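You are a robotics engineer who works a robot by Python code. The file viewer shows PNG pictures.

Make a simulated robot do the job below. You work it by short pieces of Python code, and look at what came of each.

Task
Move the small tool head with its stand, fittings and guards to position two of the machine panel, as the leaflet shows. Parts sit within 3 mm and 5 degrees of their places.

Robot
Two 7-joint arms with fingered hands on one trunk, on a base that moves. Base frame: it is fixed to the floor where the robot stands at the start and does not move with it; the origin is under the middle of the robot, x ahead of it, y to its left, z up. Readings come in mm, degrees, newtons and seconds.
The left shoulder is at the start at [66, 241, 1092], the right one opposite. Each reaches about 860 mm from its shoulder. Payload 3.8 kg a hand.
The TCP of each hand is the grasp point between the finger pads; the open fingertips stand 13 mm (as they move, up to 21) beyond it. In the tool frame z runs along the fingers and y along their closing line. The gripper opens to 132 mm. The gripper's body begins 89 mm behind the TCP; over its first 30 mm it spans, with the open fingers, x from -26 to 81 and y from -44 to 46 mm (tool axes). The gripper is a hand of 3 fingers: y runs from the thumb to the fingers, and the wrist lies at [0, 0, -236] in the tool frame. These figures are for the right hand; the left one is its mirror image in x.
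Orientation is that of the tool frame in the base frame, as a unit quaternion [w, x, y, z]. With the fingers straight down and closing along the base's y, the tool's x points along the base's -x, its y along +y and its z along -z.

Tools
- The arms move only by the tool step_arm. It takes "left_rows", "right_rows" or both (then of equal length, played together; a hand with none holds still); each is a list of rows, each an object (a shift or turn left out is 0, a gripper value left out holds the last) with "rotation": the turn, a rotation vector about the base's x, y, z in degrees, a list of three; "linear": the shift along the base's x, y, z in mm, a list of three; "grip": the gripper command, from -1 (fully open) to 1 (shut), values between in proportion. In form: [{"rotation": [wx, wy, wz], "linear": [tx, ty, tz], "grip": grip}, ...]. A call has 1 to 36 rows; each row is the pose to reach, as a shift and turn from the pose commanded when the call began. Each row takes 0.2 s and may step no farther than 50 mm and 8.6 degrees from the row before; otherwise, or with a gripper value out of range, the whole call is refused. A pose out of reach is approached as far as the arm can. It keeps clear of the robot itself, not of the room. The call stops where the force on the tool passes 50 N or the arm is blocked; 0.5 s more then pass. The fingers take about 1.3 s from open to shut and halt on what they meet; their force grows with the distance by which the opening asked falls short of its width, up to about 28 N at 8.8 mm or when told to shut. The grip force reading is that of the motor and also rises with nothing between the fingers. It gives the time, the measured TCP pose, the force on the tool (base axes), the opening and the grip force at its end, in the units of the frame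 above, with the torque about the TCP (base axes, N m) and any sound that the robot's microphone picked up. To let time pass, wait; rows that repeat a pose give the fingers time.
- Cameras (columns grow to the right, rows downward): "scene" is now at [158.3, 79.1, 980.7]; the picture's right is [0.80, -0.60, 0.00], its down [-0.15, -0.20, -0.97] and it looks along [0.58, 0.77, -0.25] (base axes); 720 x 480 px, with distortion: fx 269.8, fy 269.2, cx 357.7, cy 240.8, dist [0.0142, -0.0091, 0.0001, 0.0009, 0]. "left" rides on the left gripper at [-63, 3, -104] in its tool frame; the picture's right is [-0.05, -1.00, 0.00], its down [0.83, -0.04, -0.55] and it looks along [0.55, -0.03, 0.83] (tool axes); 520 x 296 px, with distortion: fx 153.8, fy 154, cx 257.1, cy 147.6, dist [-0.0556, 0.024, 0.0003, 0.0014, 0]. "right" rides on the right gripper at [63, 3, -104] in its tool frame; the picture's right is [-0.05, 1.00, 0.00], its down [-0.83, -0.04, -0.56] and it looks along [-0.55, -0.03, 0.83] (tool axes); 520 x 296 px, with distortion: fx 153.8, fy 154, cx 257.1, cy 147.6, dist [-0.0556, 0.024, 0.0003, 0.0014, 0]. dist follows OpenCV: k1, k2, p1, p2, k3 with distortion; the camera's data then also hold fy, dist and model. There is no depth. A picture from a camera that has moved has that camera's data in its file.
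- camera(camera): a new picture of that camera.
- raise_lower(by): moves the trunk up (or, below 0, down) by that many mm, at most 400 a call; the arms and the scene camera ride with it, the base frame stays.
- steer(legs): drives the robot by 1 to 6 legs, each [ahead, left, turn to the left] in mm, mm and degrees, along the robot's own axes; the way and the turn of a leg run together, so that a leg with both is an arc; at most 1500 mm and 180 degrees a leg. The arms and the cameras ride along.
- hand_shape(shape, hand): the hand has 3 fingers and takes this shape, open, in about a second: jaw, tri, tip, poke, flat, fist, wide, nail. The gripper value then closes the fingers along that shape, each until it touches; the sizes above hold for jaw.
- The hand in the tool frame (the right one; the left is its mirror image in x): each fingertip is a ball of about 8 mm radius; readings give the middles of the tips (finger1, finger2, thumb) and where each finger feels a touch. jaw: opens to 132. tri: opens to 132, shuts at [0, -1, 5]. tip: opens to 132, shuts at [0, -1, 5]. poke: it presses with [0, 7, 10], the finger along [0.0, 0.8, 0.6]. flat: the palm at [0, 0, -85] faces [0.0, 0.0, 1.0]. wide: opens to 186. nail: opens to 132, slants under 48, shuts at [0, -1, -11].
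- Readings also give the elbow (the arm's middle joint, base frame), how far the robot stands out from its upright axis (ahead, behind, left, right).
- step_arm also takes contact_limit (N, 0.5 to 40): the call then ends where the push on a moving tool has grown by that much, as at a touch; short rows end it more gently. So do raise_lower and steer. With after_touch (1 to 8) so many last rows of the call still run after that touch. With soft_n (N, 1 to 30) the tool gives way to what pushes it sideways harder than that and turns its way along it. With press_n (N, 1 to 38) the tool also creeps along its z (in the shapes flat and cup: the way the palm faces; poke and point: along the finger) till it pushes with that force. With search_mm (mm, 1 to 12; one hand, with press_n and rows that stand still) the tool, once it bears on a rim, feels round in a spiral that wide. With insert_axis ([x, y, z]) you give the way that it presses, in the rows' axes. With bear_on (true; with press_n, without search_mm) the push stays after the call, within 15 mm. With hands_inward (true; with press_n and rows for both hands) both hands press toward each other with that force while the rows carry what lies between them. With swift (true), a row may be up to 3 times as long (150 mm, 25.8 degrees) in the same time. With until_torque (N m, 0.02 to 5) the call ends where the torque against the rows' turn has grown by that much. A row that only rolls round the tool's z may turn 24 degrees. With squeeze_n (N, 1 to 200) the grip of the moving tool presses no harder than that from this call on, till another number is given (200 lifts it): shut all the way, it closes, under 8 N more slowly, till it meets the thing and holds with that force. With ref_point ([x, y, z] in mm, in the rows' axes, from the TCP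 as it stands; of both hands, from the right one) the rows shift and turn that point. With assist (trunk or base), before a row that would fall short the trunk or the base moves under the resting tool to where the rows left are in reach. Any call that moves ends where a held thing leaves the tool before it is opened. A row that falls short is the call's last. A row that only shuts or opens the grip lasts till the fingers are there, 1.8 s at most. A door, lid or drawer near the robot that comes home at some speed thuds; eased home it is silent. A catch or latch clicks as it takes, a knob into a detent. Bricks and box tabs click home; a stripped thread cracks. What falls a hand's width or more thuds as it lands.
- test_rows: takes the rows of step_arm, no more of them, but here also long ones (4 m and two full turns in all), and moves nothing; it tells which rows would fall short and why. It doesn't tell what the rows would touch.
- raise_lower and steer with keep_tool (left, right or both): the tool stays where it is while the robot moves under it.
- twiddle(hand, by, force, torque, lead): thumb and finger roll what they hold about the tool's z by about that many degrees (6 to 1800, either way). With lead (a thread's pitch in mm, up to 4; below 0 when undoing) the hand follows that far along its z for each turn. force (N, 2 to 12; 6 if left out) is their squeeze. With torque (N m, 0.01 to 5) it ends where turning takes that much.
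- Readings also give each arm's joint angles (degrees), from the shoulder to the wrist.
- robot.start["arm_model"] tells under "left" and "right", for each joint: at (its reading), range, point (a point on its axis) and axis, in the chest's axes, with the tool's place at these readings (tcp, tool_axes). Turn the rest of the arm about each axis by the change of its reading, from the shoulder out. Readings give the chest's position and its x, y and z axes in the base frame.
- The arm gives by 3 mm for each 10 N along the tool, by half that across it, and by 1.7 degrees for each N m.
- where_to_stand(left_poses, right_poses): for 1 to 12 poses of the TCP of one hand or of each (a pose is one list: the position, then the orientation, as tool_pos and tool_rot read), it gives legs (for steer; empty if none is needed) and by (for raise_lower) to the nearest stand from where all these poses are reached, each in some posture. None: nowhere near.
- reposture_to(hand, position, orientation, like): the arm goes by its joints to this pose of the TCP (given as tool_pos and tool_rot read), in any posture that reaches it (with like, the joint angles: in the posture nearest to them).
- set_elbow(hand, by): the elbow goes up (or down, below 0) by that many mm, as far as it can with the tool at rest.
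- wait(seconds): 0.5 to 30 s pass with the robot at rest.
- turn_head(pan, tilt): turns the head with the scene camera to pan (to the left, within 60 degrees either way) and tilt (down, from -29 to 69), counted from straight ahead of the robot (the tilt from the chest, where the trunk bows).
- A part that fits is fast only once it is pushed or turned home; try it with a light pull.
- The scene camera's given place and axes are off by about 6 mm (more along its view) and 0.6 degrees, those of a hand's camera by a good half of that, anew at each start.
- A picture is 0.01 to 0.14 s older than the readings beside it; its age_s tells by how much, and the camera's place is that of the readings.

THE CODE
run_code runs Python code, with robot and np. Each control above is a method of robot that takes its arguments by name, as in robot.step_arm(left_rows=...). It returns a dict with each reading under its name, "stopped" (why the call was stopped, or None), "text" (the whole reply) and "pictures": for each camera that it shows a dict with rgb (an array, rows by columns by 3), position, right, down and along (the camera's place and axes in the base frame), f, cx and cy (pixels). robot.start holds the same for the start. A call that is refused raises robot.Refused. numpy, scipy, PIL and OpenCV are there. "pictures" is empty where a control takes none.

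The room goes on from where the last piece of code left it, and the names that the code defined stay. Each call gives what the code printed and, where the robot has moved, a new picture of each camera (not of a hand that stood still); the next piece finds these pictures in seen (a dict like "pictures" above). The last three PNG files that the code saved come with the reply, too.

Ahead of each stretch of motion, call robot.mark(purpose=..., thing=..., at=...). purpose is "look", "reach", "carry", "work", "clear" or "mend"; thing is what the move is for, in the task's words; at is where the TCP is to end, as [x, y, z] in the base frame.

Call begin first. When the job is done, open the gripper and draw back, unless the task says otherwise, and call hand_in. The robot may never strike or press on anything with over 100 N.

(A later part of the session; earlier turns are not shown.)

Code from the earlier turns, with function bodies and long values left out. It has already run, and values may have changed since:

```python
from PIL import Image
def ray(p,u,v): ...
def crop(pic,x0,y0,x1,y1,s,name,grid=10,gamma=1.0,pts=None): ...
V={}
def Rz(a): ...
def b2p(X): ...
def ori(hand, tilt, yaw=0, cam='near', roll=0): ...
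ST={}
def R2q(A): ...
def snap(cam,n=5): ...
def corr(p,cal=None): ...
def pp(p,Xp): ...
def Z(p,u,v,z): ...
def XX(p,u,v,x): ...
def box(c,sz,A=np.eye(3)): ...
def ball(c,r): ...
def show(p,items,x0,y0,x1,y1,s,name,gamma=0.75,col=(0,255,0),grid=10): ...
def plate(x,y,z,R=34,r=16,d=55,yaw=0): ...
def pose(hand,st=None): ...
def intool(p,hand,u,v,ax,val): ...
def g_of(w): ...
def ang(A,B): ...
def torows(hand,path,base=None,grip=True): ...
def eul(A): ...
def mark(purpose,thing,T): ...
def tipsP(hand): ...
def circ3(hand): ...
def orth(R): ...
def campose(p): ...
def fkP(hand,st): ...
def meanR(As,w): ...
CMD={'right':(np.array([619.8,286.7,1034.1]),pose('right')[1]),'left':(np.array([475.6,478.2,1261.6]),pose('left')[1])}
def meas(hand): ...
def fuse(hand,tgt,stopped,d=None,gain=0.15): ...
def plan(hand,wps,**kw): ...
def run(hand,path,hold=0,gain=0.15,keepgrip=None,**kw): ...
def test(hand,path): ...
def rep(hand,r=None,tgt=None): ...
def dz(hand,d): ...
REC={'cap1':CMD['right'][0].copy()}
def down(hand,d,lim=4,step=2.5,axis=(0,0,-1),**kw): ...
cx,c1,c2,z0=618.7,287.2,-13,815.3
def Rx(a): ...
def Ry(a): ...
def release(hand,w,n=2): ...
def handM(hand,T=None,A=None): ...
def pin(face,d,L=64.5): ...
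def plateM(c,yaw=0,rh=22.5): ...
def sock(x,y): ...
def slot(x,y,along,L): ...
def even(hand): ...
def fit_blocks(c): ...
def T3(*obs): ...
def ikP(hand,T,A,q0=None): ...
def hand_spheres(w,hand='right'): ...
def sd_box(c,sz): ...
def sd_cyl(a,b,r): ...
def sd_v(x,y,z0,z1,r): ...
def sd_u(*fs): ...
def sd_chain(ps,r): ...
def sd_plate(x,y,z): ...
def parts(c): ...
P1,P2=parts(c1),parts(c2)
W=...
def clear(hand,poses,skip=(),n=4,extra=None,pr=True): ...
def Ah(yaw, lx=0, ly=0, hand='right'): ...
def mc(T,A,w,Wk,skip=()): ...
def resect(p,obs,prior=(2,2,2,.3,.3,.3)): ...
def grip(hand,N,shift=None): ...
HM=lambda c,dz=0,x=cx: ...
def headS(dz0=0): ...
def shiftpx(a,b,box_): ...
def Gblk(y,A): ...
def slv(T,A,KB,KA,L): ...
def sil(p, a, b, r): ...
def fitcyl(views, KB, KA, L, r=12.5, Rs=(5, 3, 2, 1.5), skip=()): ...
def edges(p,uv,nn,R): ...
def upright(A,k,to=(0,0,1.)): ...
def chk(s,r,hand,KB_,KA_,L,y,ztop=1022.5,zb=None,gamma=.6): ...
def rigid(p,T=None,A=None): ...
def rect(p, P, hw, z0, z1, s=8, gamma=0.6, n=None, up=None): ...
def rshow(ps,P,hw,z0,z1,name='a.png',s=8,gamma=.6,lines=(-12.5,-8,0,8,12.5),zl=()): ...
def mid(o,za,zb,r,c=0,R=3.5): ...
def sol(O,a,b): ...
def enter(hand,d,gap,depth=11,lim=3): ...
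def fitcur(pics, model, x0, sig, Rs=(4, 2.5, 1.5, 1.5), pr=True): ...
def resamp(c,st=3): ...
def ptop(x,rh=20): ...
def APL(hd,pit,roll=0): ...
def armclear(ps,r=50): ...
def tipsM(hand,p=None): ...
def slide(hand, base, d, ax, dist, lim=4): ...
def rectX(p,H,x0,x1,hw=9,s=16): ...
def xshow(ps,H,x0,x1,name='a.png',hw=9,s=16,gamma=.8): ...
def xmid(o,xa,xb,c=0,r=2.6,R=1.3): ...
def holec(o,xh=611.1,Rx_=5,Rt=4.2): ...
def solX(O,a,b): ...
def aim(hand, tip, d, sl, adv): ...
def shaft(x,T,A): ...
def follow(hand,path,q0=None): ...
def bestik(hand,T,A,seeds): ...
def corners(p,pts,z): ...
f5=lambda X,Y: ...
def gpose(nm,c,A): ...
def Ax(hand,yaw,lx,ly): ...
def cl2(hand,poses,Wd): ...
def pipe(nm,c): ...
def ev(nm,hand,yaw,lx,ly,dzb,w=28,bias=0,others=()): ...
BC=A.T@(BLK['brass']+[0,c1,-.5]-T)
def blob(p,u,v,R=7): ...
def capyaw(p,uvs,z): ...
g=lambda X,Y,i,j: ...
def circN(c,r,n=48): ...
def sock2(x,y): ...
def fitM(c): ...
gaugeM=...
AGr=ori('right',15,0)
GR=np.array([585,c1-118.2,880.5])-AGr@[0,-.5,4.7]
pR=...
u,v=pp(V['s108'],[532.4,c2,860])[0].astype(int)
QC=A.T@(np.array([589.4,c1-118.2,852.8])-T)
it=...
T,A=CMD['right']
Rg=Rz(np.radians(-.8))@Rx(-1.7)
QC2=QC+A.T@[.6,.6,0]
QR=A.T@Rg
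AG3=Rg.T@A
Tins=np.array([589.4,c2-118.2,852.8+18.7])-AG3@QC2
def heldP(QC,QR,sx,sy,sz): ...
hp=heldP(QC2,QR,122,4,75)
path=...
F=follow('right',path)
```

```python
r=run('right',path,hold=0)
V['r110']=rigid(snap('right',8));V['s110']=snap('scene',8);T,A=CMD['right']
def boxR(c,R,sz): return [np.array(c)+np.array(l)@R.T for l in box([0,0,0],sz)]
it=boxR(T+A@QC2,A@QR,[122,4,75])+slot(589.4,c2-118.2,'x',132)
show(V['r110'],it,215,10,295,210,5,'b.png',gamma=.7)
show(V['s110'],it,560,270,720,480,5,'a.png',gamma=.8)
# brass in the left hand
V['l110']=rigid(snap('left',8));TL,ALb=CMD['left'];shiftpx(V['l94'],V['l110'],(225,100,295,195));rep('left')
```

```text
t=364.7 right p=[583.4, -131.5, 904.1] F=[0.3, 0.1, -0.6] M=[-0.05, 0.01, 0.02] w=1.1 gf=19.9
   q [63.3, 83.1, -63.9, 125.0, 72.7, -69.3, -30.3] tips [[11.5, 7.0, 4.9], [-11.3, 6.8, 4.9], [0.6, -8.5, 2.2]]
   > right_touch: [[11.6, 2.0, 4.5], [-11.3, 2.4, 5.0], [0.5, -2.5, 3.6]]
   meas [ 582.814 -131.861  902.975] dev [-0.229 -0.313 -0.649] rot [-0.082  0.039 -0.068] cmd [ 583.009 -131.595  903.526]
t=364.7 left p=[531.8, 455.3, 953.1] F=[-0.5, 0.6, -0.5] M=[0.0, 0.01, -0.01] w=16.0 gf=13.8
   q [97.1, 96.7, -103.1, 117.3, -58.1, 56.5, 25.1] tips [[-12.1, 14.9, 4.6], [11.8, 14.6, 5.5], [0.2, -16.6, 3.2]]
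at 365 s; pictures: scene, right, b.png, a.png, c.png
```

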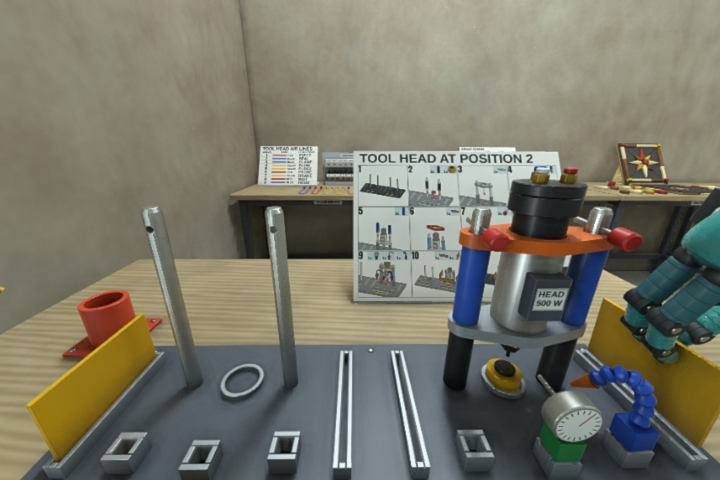

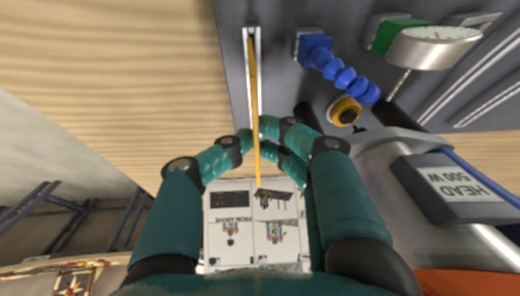

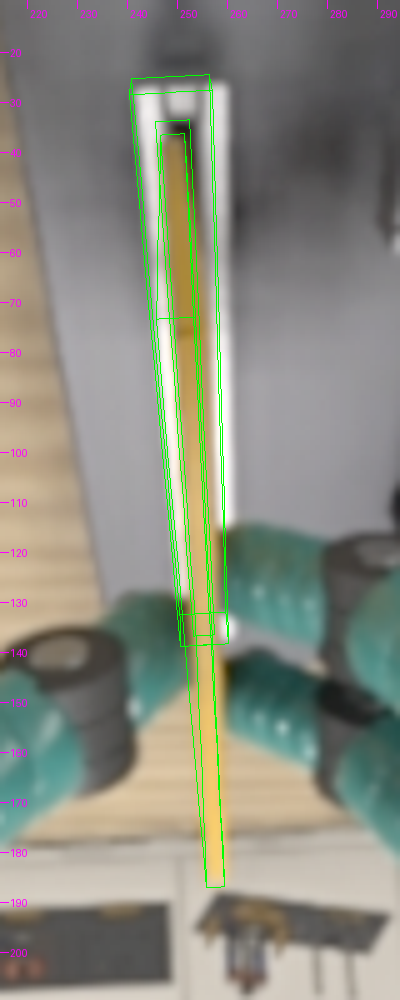

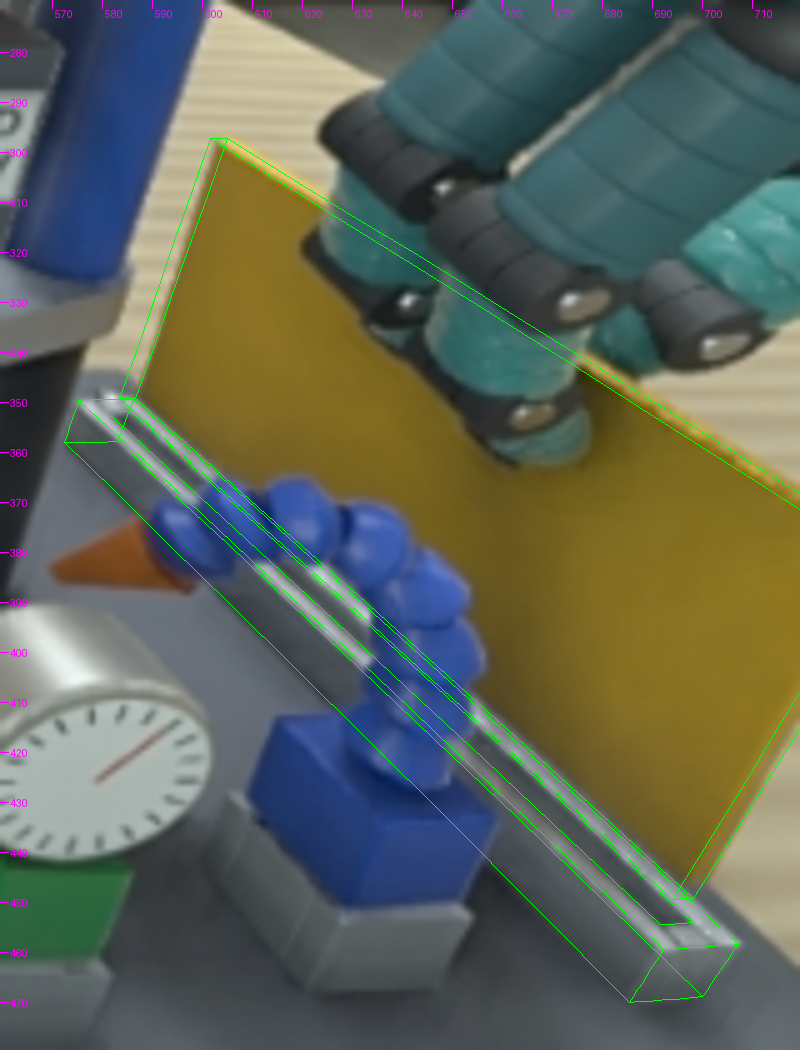

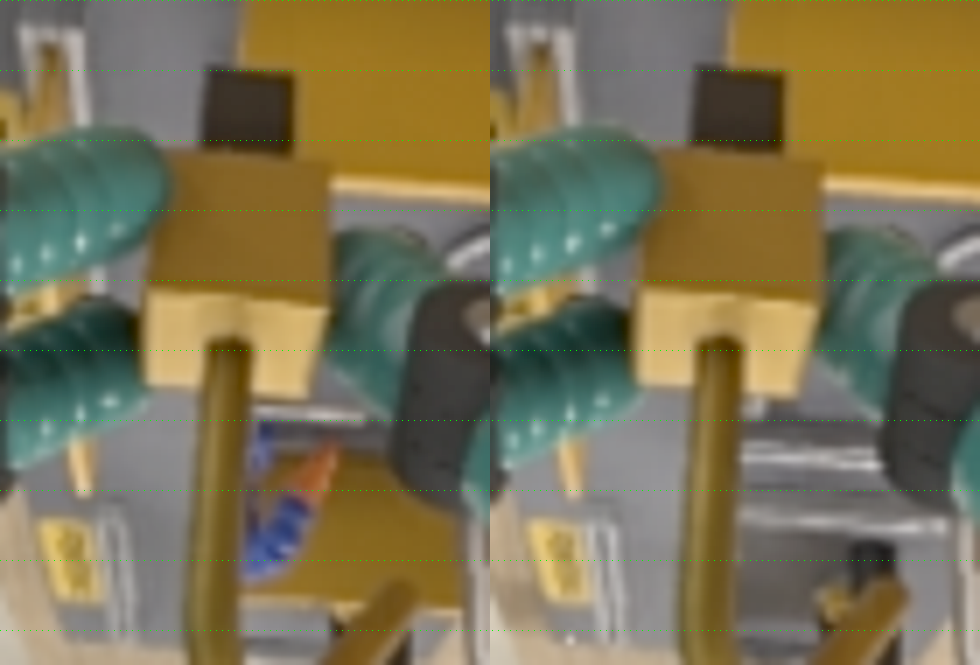

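```python
T,A=CMD['left'];BC2=BC+A.T@[-.3,.5,0];AB2=Ry(-1.0)@A
SL2=np.array([538.5,c2+68.6,866.5]);TinsL=SL2-AB2@BC2;print(TinsL)
heldB=np.array([(*(BC2+A.T@np.array(d_,float)),r_) for d_,r_ in(((0,0,0),12),((0,0,-12),8),((0,0,-22),7),((0,0,44),4),((11,-15,50),4),((26,-37,26),4))])
pL=plan('left',[((528,350,945),A,None,40),((532,130,905),AB2,None,40),(TinsL+[-1,8,12],AB2,None,12),(TinsL,AB2)],v=38,acc=10)
ok=min(clear('left',[(p[0],p[1],18) for p in pL[i:i+4]],extra=heldB)[0][1][0] for i in range(0,len(pL),4))
test('left',pL+[(TinsL+[0,0,-22],AB2,0)])
F=follow('left',pL);print([ (round(f[2]),armclear(f[3])[0]) for f in F[::3]])
if ok>3:
    mark('carry','brass fitting',TinsL+[0,0,-22])
    r=run('left',pL,hold=1)
    V['l111']=rigid(snap('left',8));V['s111']=snap('scene',8);T,A=CMD['left']
    it=fitM(T+A@BC2)+sock2(538.5,c2+68.6)
    show(V['l111'],it,215,80,300,165,11,'b.png',gamma=.7)
    crop(V['l111'],215,80,300,165,11,'c.png',gamma=.7)
    u,v=pp(V['s111'],[538.5,c2+68.4,845])[0].astype(int);show(V['s111'],it,u-50,v-45,u+55,min(v+45,480),9,'a.png',gamma=.8)
```

```text
[539.184  56.188 872.247]
  clear: guardL 23.8 (held), post1L 43.7 (thumb1), guardF 60.8 (held), sock1 78.4 (held)
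  clear: post1R 22.0 (thumb1), post1L 22.4 (thumb1), guardF 45.5 (nail), sock1 55.4 (held)
  clear: post1R 20.4 (thumb1), slots2 32.6 (held), guardF 40.3 (nail), sock2 42.9 (held)
  clear: sock2 3.5 (held), grey 13.9 (thumb1), blueL 16.7 (thumb1), post2L 21.2 (thumb1)
17 rows: every row is in reach
[(26, ('post1L', 205.0)), (21, ('post1L', 152.0)), (20, ('post1L', 95.0)), (28, ('post1R', 77.0)), (37, ('post1R', 66.0)), (37, ('post1R', 65.0))]
t=368.2 left p=[540.9, 55.7, 874.7] F=[0.0, -0.2, -0.9] M=[-0.01, -0.02, 0.01] w=16.0 gf=14.0
   q [103.0, 29.4, -102.0, 100.1, -81.6, 37.4, 86.2] tips [[-12.6, 13.9, 5.1], [11.8, 14.6, 5.5], [0.2, -16.6, 3.2]]
   > left_touch: [[-10.1, 9.0, 5.6], [9.8, 10.1, 4.2], [-0.1, -11.6, 4.2]]
   meas [540.256  55.806 873.233] dev [ 1.072 -0.381  0.986] rot [-0.056 -0.209 -0.1  ] cmd [539.345  56.131 872.395]
at 368 s; pictures: scene, left, b.png, c.png, a.png
```

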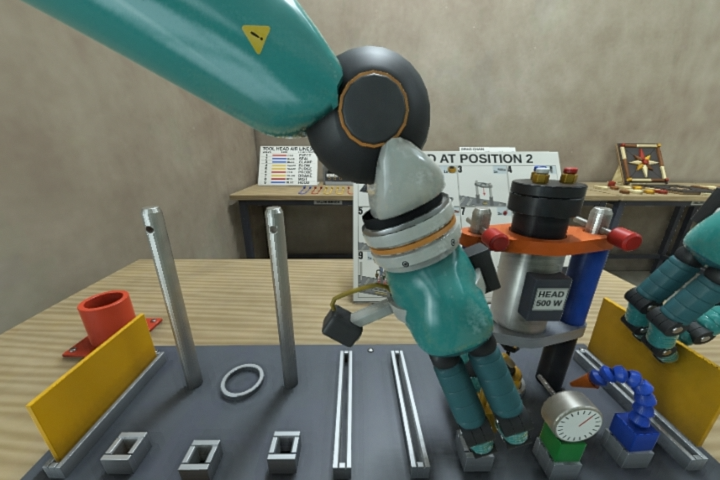

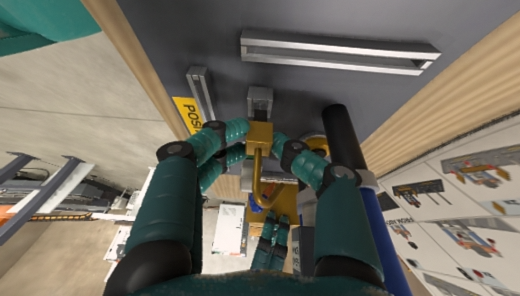

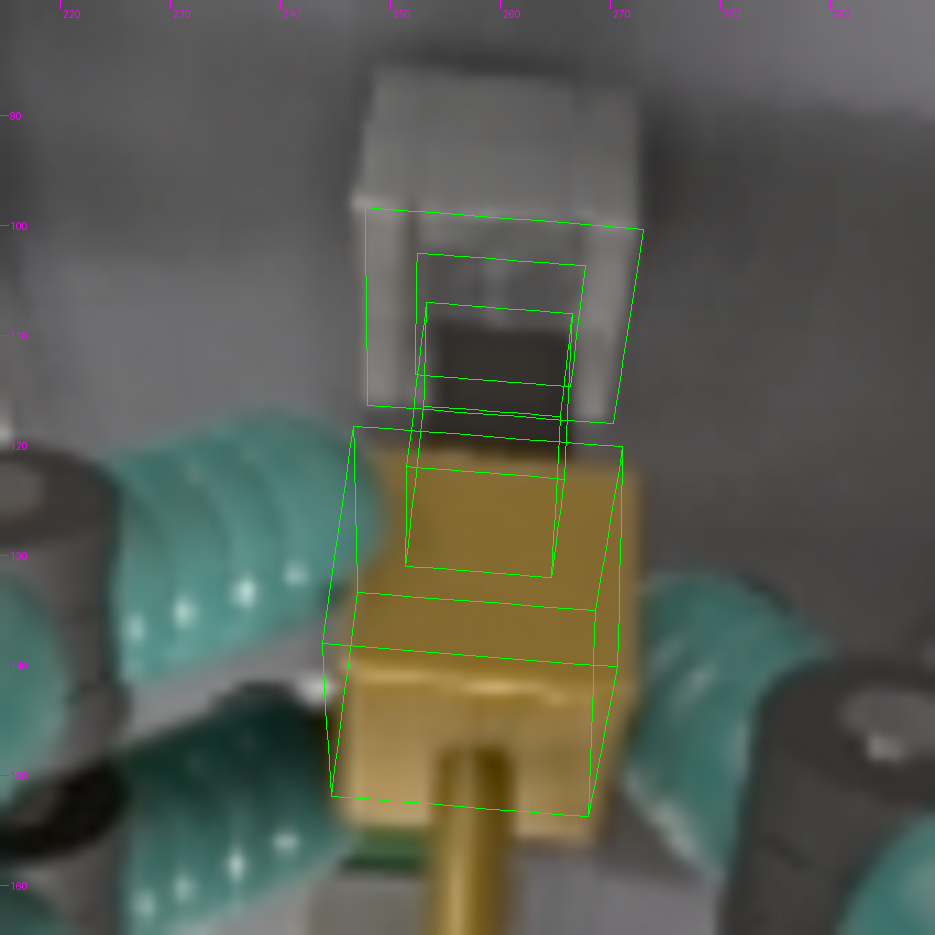

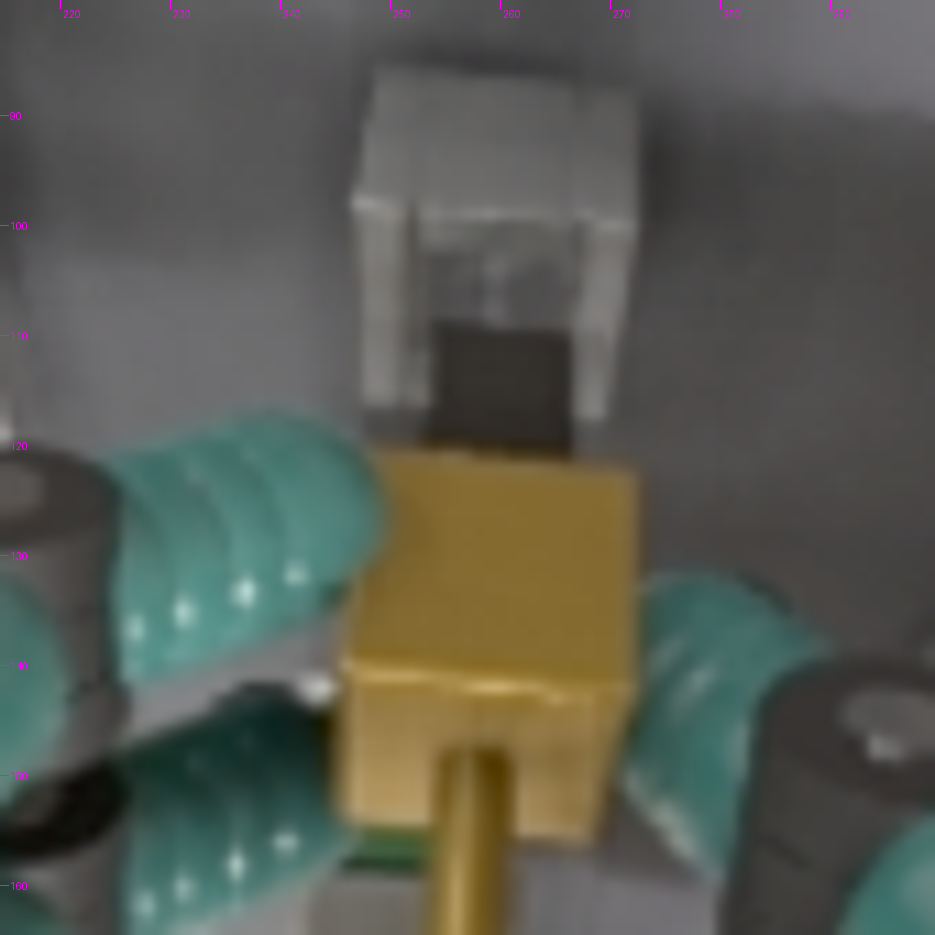

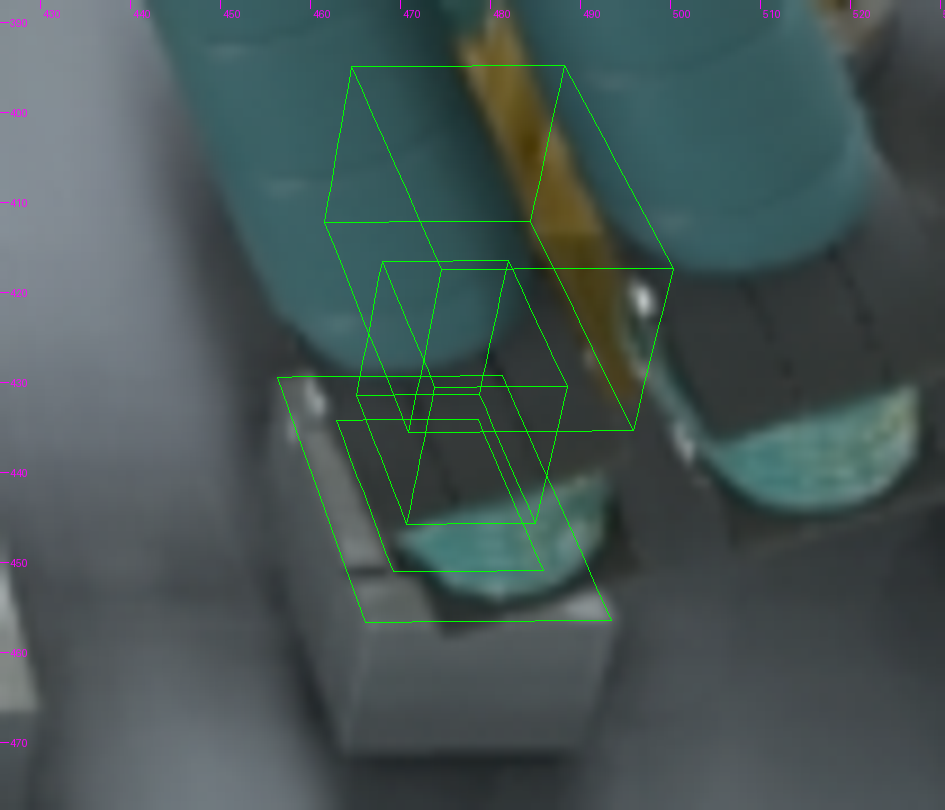

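```python
T,A=CMD['left'];T1=T+[-1.2,.4,0]
r=run('left',[(T1+[0,0,-z],A,0) for z in(1,3.5,6,8.5,12,16,19.5,22.5,25,27,29)],contact_limit=3)
V['l112']=rigid(snap('left',8));V['s112']=snap('scene',8);T,A=CMD['left']
it=box([538.5,c2+68.6,844.5],[20,20,20])+sock2(538.5,c2+68.6)
show(V['l112'],it,215,85,300,175,10,'b.png',gamma=.7)
```

```text
t=370.8 left p=[538.4, 56.7, 850.9] F=[-0.1, -0.1, 0.2] M=[-0.02, 0.02, -0.01] w=16.1 gf=14.2
   q [101.0, 28.0, -103.6, 99.1, -84.4, 35.6, 87.2] tips [[-12.6, 13.9, 5.1], [11.8, 14.6, 5.5], [0.2, -16.6, 3.2]]
   STOPPED: stopped in row 10 (left hand): the force on the tool changed by as much as was asked; the commanded pose now lies on the row's line, as far along as the tool got
   > left_touch: [[-10.8, 9.1, 5.1], [9.9, 9.9, 4.3], [0.3, -11.1, 3.9]]
   > stopped in row 10 (left hand): the force on the tool changed by as much as was asked; the commanded pose now lies on the row's line, as far along as the tool got
   meas [538.286  55.852 850.726] dev [ 0.142 -0.678  7.331] rot [-0.068 -0.233 -0.018] cmd [538.383  56.199 850.727]
at 371 s; pictures: scene, left, b.png
```

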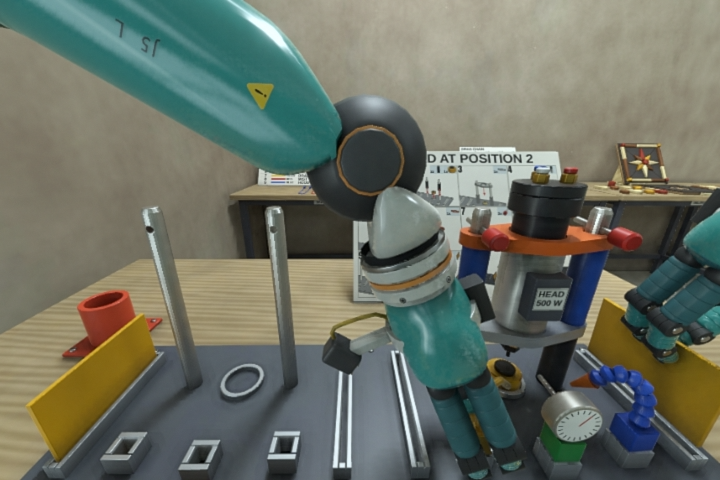

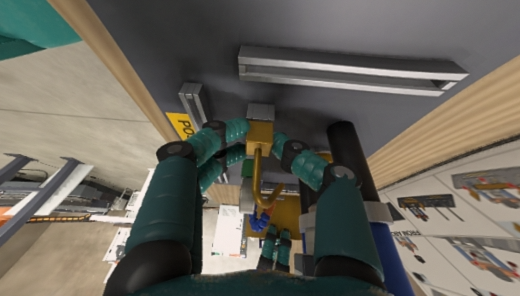

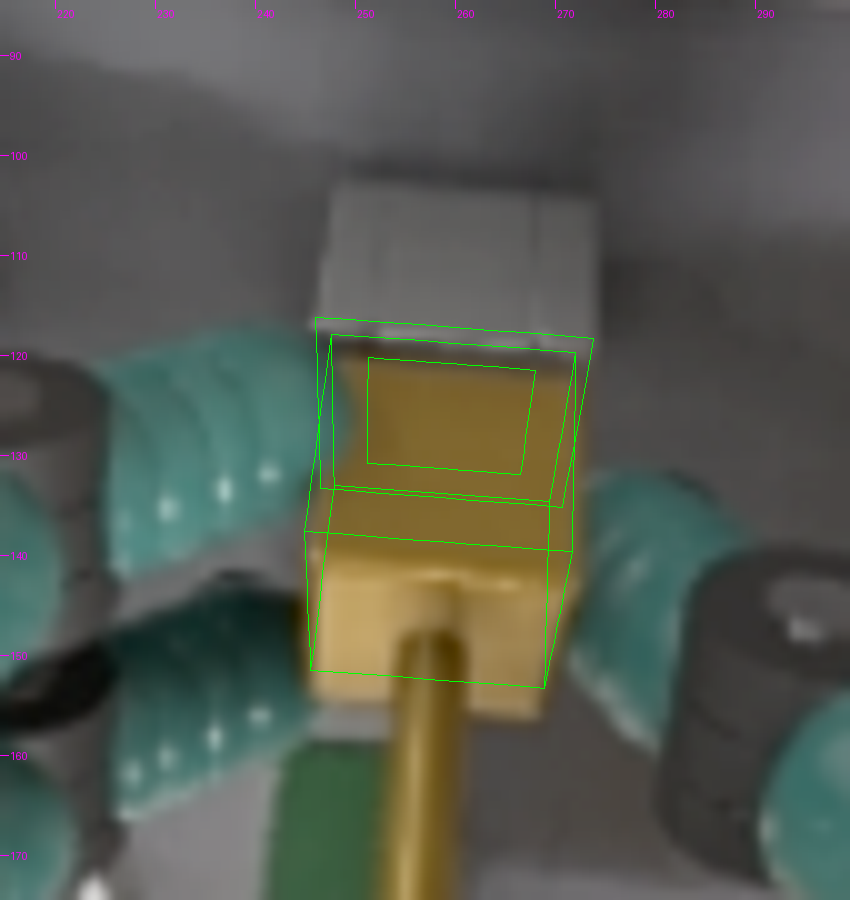

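```python
REC['brass2']=CMD['left'];W['brass']=P2['brass'];T,A=CMD['left']
AF=ori('left',0,-90);GF=np.array([484.2,c1+40,858.5])-AF@[0,-.5,4.7];print(GF)
pL=plan('left',[(T-A[:,2]*62+[-2,0,0],A,29,25),((505,200,925),Ax('left',-90,10,0),24,50),(GF+[0,-10,48],AF,22,25),(GF,AF,22)],w0=29,v=40,acc=9)
ok=min(clear('left',pL[i:i+3])[0][1][0] for i in range(0,len(pL),3))
test('left',pL)
F=follow('left',pL);print([ (round(f[2]),armclear(f[3])[0]) for f in F[::3]])
if ok>3:
    mark('clear','brass fitting',T-A[:,2]*62)
    release('left',29)
    mark('reach','front guard',GF)
    r=run('left',pL)
    V['l113']=rigid(snap('left',8));V['s113']=snap('scene',8)
    it=box([484.2,c1,840.3],[4,182,50])+slot(484.2,c1,'y',192)+tipsM('left')
    show(V['l113'],it,205,20,315,220,5,'b.png',gamma=.7)
    u,v=pp(V['s113'],[538.5,c2+68.4,865])[0].astype(int);show(V['s113'],box([538.5,c2+68.6,844.5],[20,20,20]),u-40,v-60,u+90,min(v+55,480),7,'a.png',gamma=.8)
```

```text
[483.7 327.2 863.2]
  clear: brass 4.5 (thumb0), sock2 10.7 (finger0), grey 14.6 (thumb1), blackL 18.6 (thumb1)
  clear: brass 31.6 (finger0), guardF 41.0 (nail), blueL 51.1 (thumb1), grey 52.5 (thumb0)
  clear: guardF 36.9 (nail), post1R 46.8 (thumb1), sock1 67.2 (nail), slots1 71.1 (nail)
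  clear: guardF 11.0 (thumb0), slots1 38.1 (nail), sock1 41.8 (nail), panel 48.3 (nail)
  clear: guardF 8.5 (thumb0), slots1 23.8 (finger0), sock1 29.7 (nail), panel 32.4 (nail)
14 rows: every row is in reach
[(44, ('post1R', 51.0)), (36, ('post1R', 81.0)), (20, ('post1R', 120.0)), (11, ('post1L', 129.0)), (12, ('post1L', 102.0))]
t=372.0 left p=[538.4, 56.7, 850.8] F=[-0.0, -0.3, -0.8] M=[-0.04, 0.02, -0.01] w=28.2 gf=0.0
   q [101.0, 28.0, -103.6, 99.0, -84.3, 35.6, 87.1] tips [[-12.0, 22.1, 5.5], [12.1, 23.0, 4.4], [0.1, -24.4, 4.4]]
   > left_mean force: [0.04, -0.02, 0.35]
t=375.3 left p=[484.9, 329.5, 863.1] F=[0.6, 0.4, 0.0] M=[-0.02, 0.05, 0.0] w=24.2 gf=0.0
   q [108.9, 58.3, -119.4, 131.3, -98.9, 50.9, 92.9] tips [[-11.7, 19.2, 5.5], [11.9, 19.6, 5.2], [-0.9, -20.1, 3.3]]
   meas [484.211 329.371 862.004] dev [ 0.511  2.171 -1.196] rot [-0.121 -0.021  0.15 ] cmd [483.777 327.526 863.021]
at 375 s; pictures: scene, left, b.png, a.png
```

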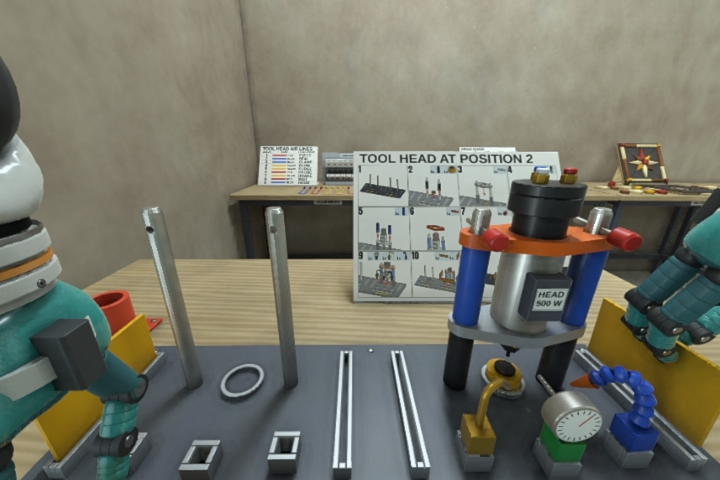

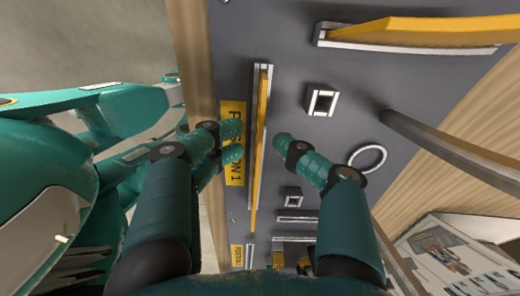

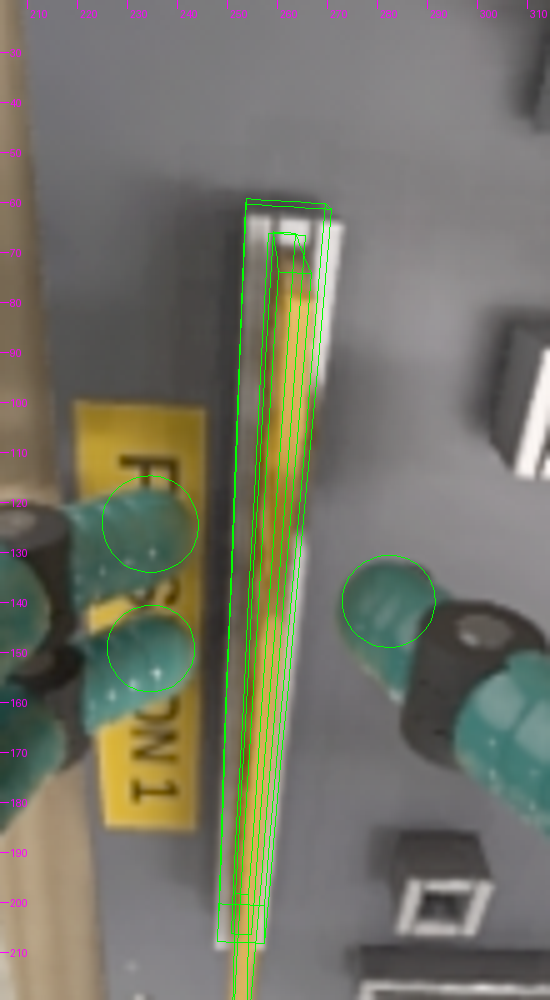

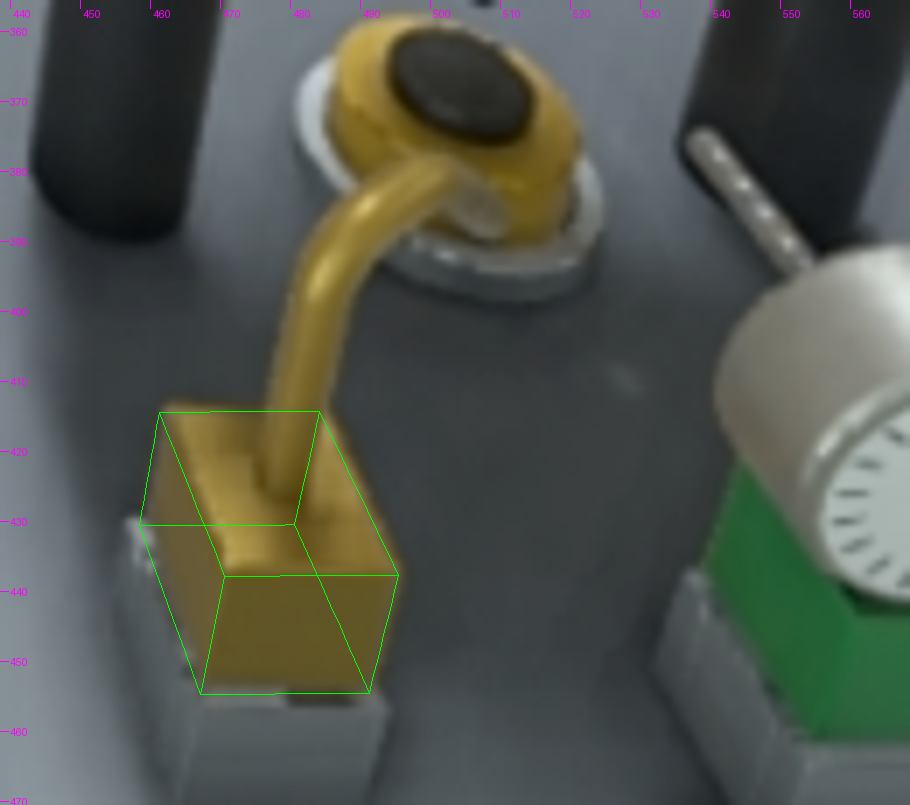

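```python
V['r114']=rigid(snap('right',10));V['s114']=snap('scene',10);T,A=CMD['right']
def edgeL(c,R,sz):
    hx,hy,hz=np.array(sz)/2;out={}
    for nm,a,b in(('b+',(-hx,hy,-hz),(hx,hy,-hz)),('t+',(-hx,hy,hz),(hx,hy,hz)),('t-',(-hx,-hy,hz),(hx,-hy,hz)),('f+',(-hx,hy,-hz),(-hx,hy,hz)),('f-',(-hx,-hy,-hz),(-hx,-hy,hz)),('k+',(hx,hy,-hz),(hx,hy,hz))):
        out[nm]=np.array(c)+np.linspace(a,b,14)@R.T
    return out
def slotTop(x,y,along,L):
    return box([x,y,829],[L,14,0] if along=='x' else [14,L,0])+box([x,y,829],[L-8,6,0] if along=='x' else [6,L-8,0])
it=boxR(T+A@QC2,A@QR,[122,4,75])+slotTop(589.4,c2-118.2,'x',132)
show(V['s114'],it,562,330,612,372,20,'a.png',gamma=.8)
show(V['s114'],it,670,425,718,472,20,'c.png',gamma=.8)
i1=Image.open('a.png');i2=Image.open('c.png');I=Image.new('RGB',(i1.size[0]+i2.size[0],max(i1.size[1],i2.size[1])));I.paste(i1,(0,0));I.paste(i2,(i1.size[0],0));I.save('a.png')
show(V['r114'],it,232,18,272,58,20,'b.png',gamma=.8);show(V['r114'],it,236,110,276,150,20,'c.png',gamma=.8)
i1=Image.open('b.png');i2=Image.open('c.png');I=Image.new('RGB',(1600,800));I.paste(i1,(0,0));I.paste(i2,(800,0));I.save('b.png')
crop(V['r114'],225,15,285,200,5,'c.png',gamma=.9)
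```

```text
at 375 s; pictures: a.png, b.png, c.png
```

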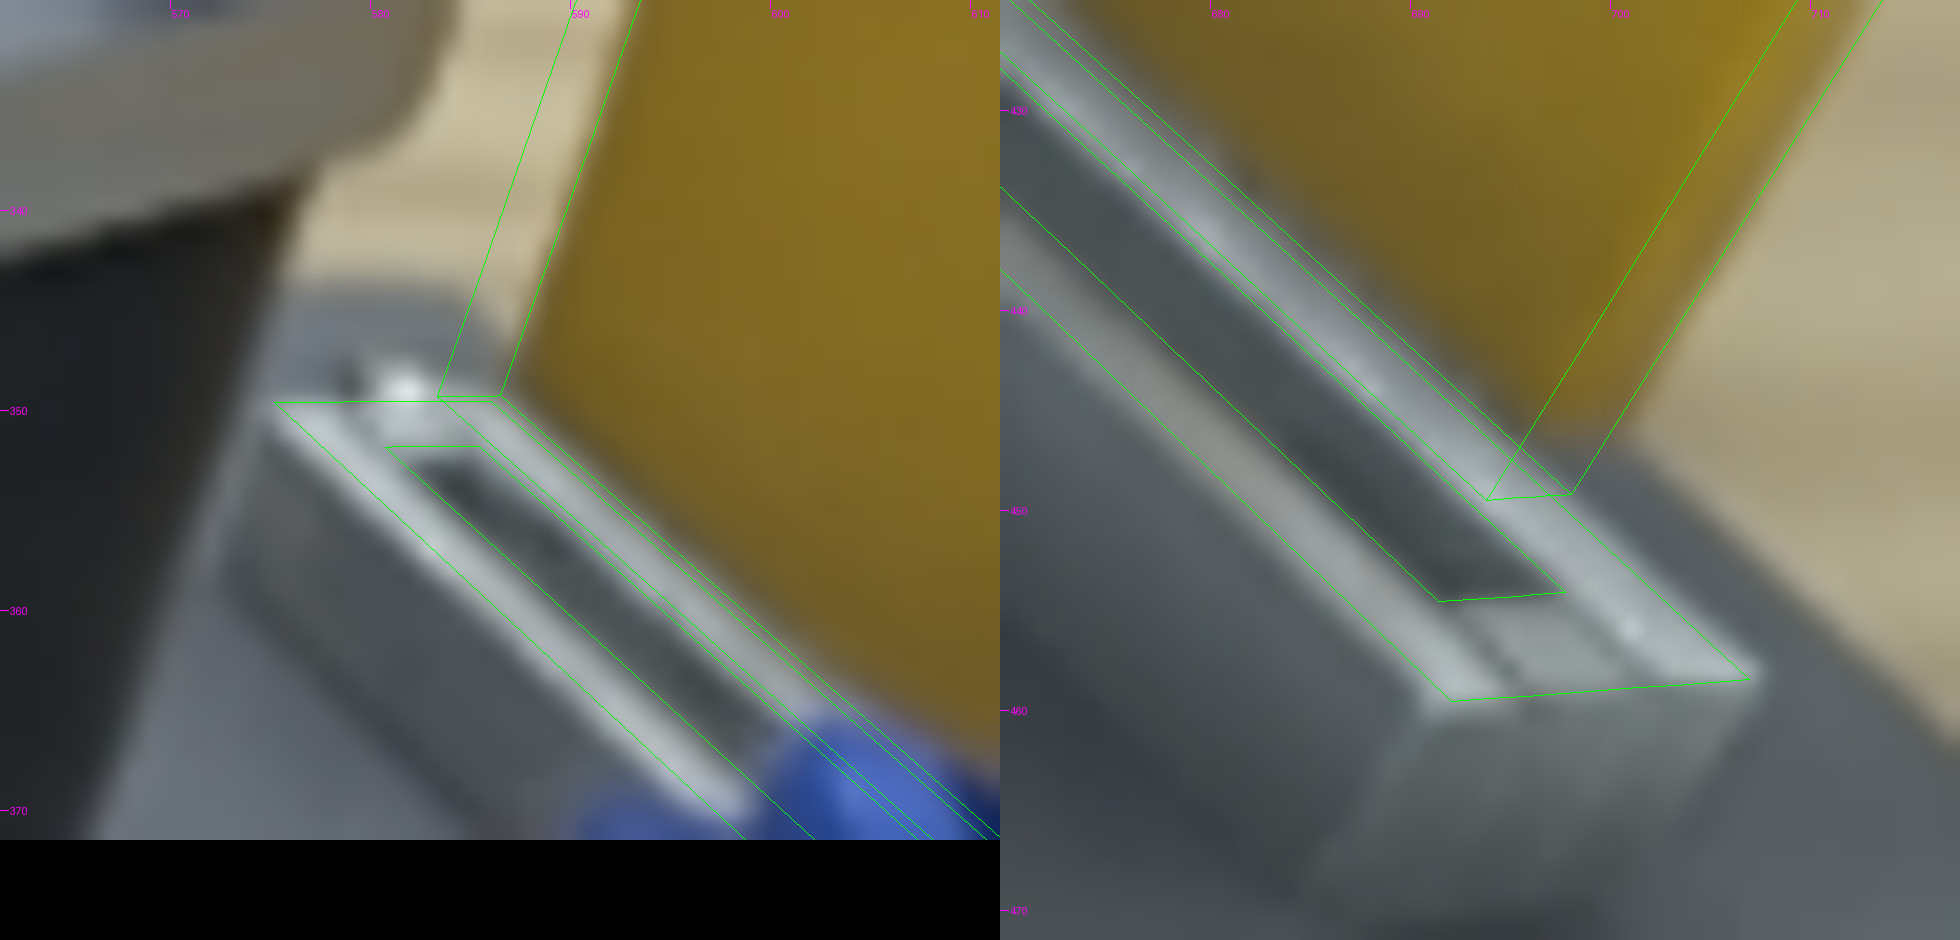

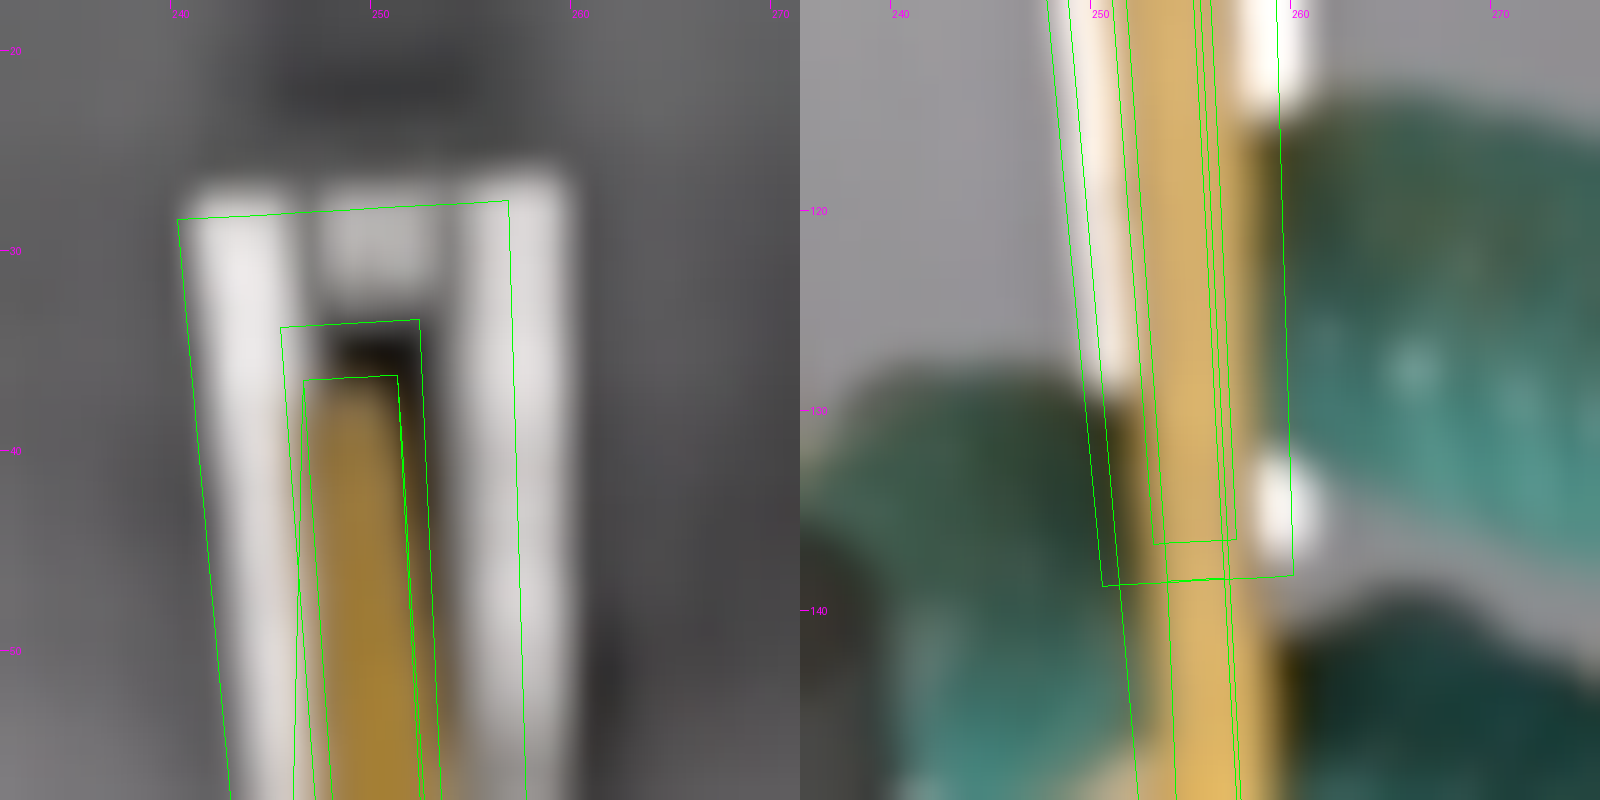

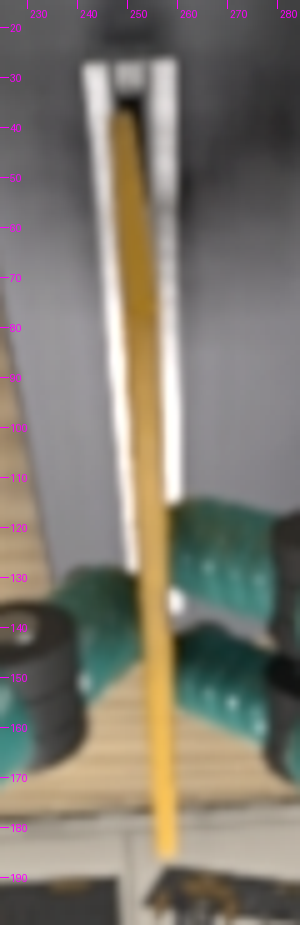

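```python
s=V['s114'];r_=V['r114']
def tri2(obs):
    M=np.zeros((3,3));b=np.zeros(3)
    for p,u,v in obs:
        c=corr(p);o=b2p(c['position']);d=b2p(ray(c,u,v));Pm=np.eye(3)-np.outer(d,d);M+=Pm;b+=Pm@o
    X=np.linalg.solve(M,b);return X,[np.round(pp(p,X)[0]-[u,v],1) for p,u,v in obs]
# the hand picture is shifted by the slot's own offset (+1.5,-1.2)
print('slot front +Y corner',tri2([(s,691.5,459.8),(r_,259.9-1.5,26.2+1.2)]))
print('slot front -Y corner',tri2([(s,707.3,458.3),(r_,240.6-1.5,27.0+1.2)]))
fb=tri2([(s,698.6,446.3),(r_,249.3-1.5,36.8+1.2)]);print('guard front bottom mid',fb)
print('far bottom +Y corner',Z(s,587.2,348.3,fb[0][2]))
print('far top',tri2([(s,604.3,297.6),(r_,258-1.0,186.3+.5)]))
crop(s,590,285,620,315,16,'a.png',gamma=.8)
```

```text
slot front +Y corner (array([ 523.152, -123.035,  829.416]), [array([-0.2, -0.2]), array([-0.1, -0.2])])
slot front -Y corner (array([ 523.471, -139.169,  828.591]), [array([0.4, 0.3]), array([0.1, 0.4])])
guard front bottom mid (array([ 528.644, -132.34 ,  837.333]), [array([-0.1, -0.1]), array([-0. , -0.1])])
far bottom +Y corner [ 648.224 -131.388  837.333]
far top (array([ 649.74 , -131.951,  909.01 ]), [array([0., 0.]), array([-0.,  0.])])
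at 375 s; pictures: a.png
```

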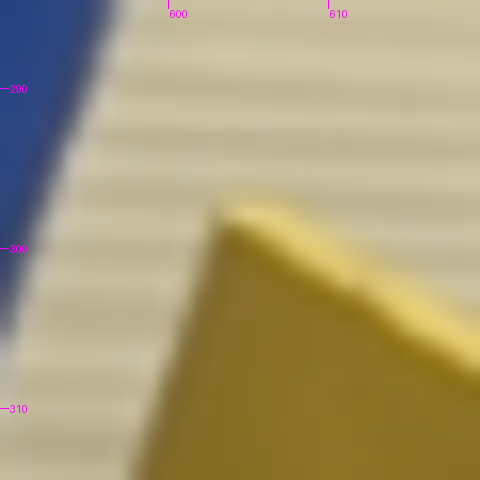

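```python
a=r_['rgb'].astype(float);yel=(a[...,0]+a[...,1])/2-a[...,2]
for v in(40,45,50,60,70,80,90,100,110,145,160,175,182):
    row=yel[v-1:v+2,238:270].mean(0);w=np.clip(row-0.5*row.max(),0,None);uc=(w*np.arange(238,270)).sum()/w.sum()
    xs=np.linspace(238,269,311);rr=np.interp(xs,np.arange(238,270),row);m=xs[rr>.5*row.max()]
    print(v,round(uc,2),round(m[0],1),round(m[-1],1),'on top plane',Z(r_,uc-1.5,v+1,909),'front face',XX(r_,uc-1.5,v+1,528.6) if v<76 else '')
crop(r_,235,30,270,100,14,'a.png',gamma=1)
```

```text
40 249.11 246.5 251.7 on top plane [ 514.254 -131.201  909.   ] front face [ 528.6   -132.444  847.074]
45 249.61 246.8 252.3 on top plane [ 516.206 -131.13   909.   ] front face [ 528.6   -132.057  860.649]
50 250.1 247.3 253.0 on top plane [ 518.241 -131.059  909.   ] front face [ 528.6   -131.73   872.268]
60 251.1 247.9 254.2 on top plane [ 522.575 -130.898  909.   ] front face [ 528.6   -131.188  891.11 ]
70 252.18 248.8 255.5 on top plane [ 527.302 -130.678  909.   ] front face [ 528.6   -130.722  905.726]
80 252.65 249.1 256.2 on top plane [ 532.453 -130.766  909.   ] front face 
90 253.08 249.7 256.5 on top plane [ 538.109 -130.884  909.   ] front face 
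100 253.73 250.6 256.9 on top plane [ 544.36  -130.889  909.   ] front face 
110 254.01 250.9 257.1 on top plane [ 551.289 -131.117  909.   ] front face 
145 256.38 253.3 259.4 on top plane [ 583.274 -131.145  909.   ] front face 
160 256.52 252.7 260.2 on top plane [ 602.44  -131.924  909.   ] front face 
175 257.37 254.4 260.2 on top plane [ 627.061 -132.225  909.   ] front face 
182 257.69 255.4 260.1 on top plane [ 641.107 -132.486  909.   ] front face
at 375 s; pictures: a.png
```

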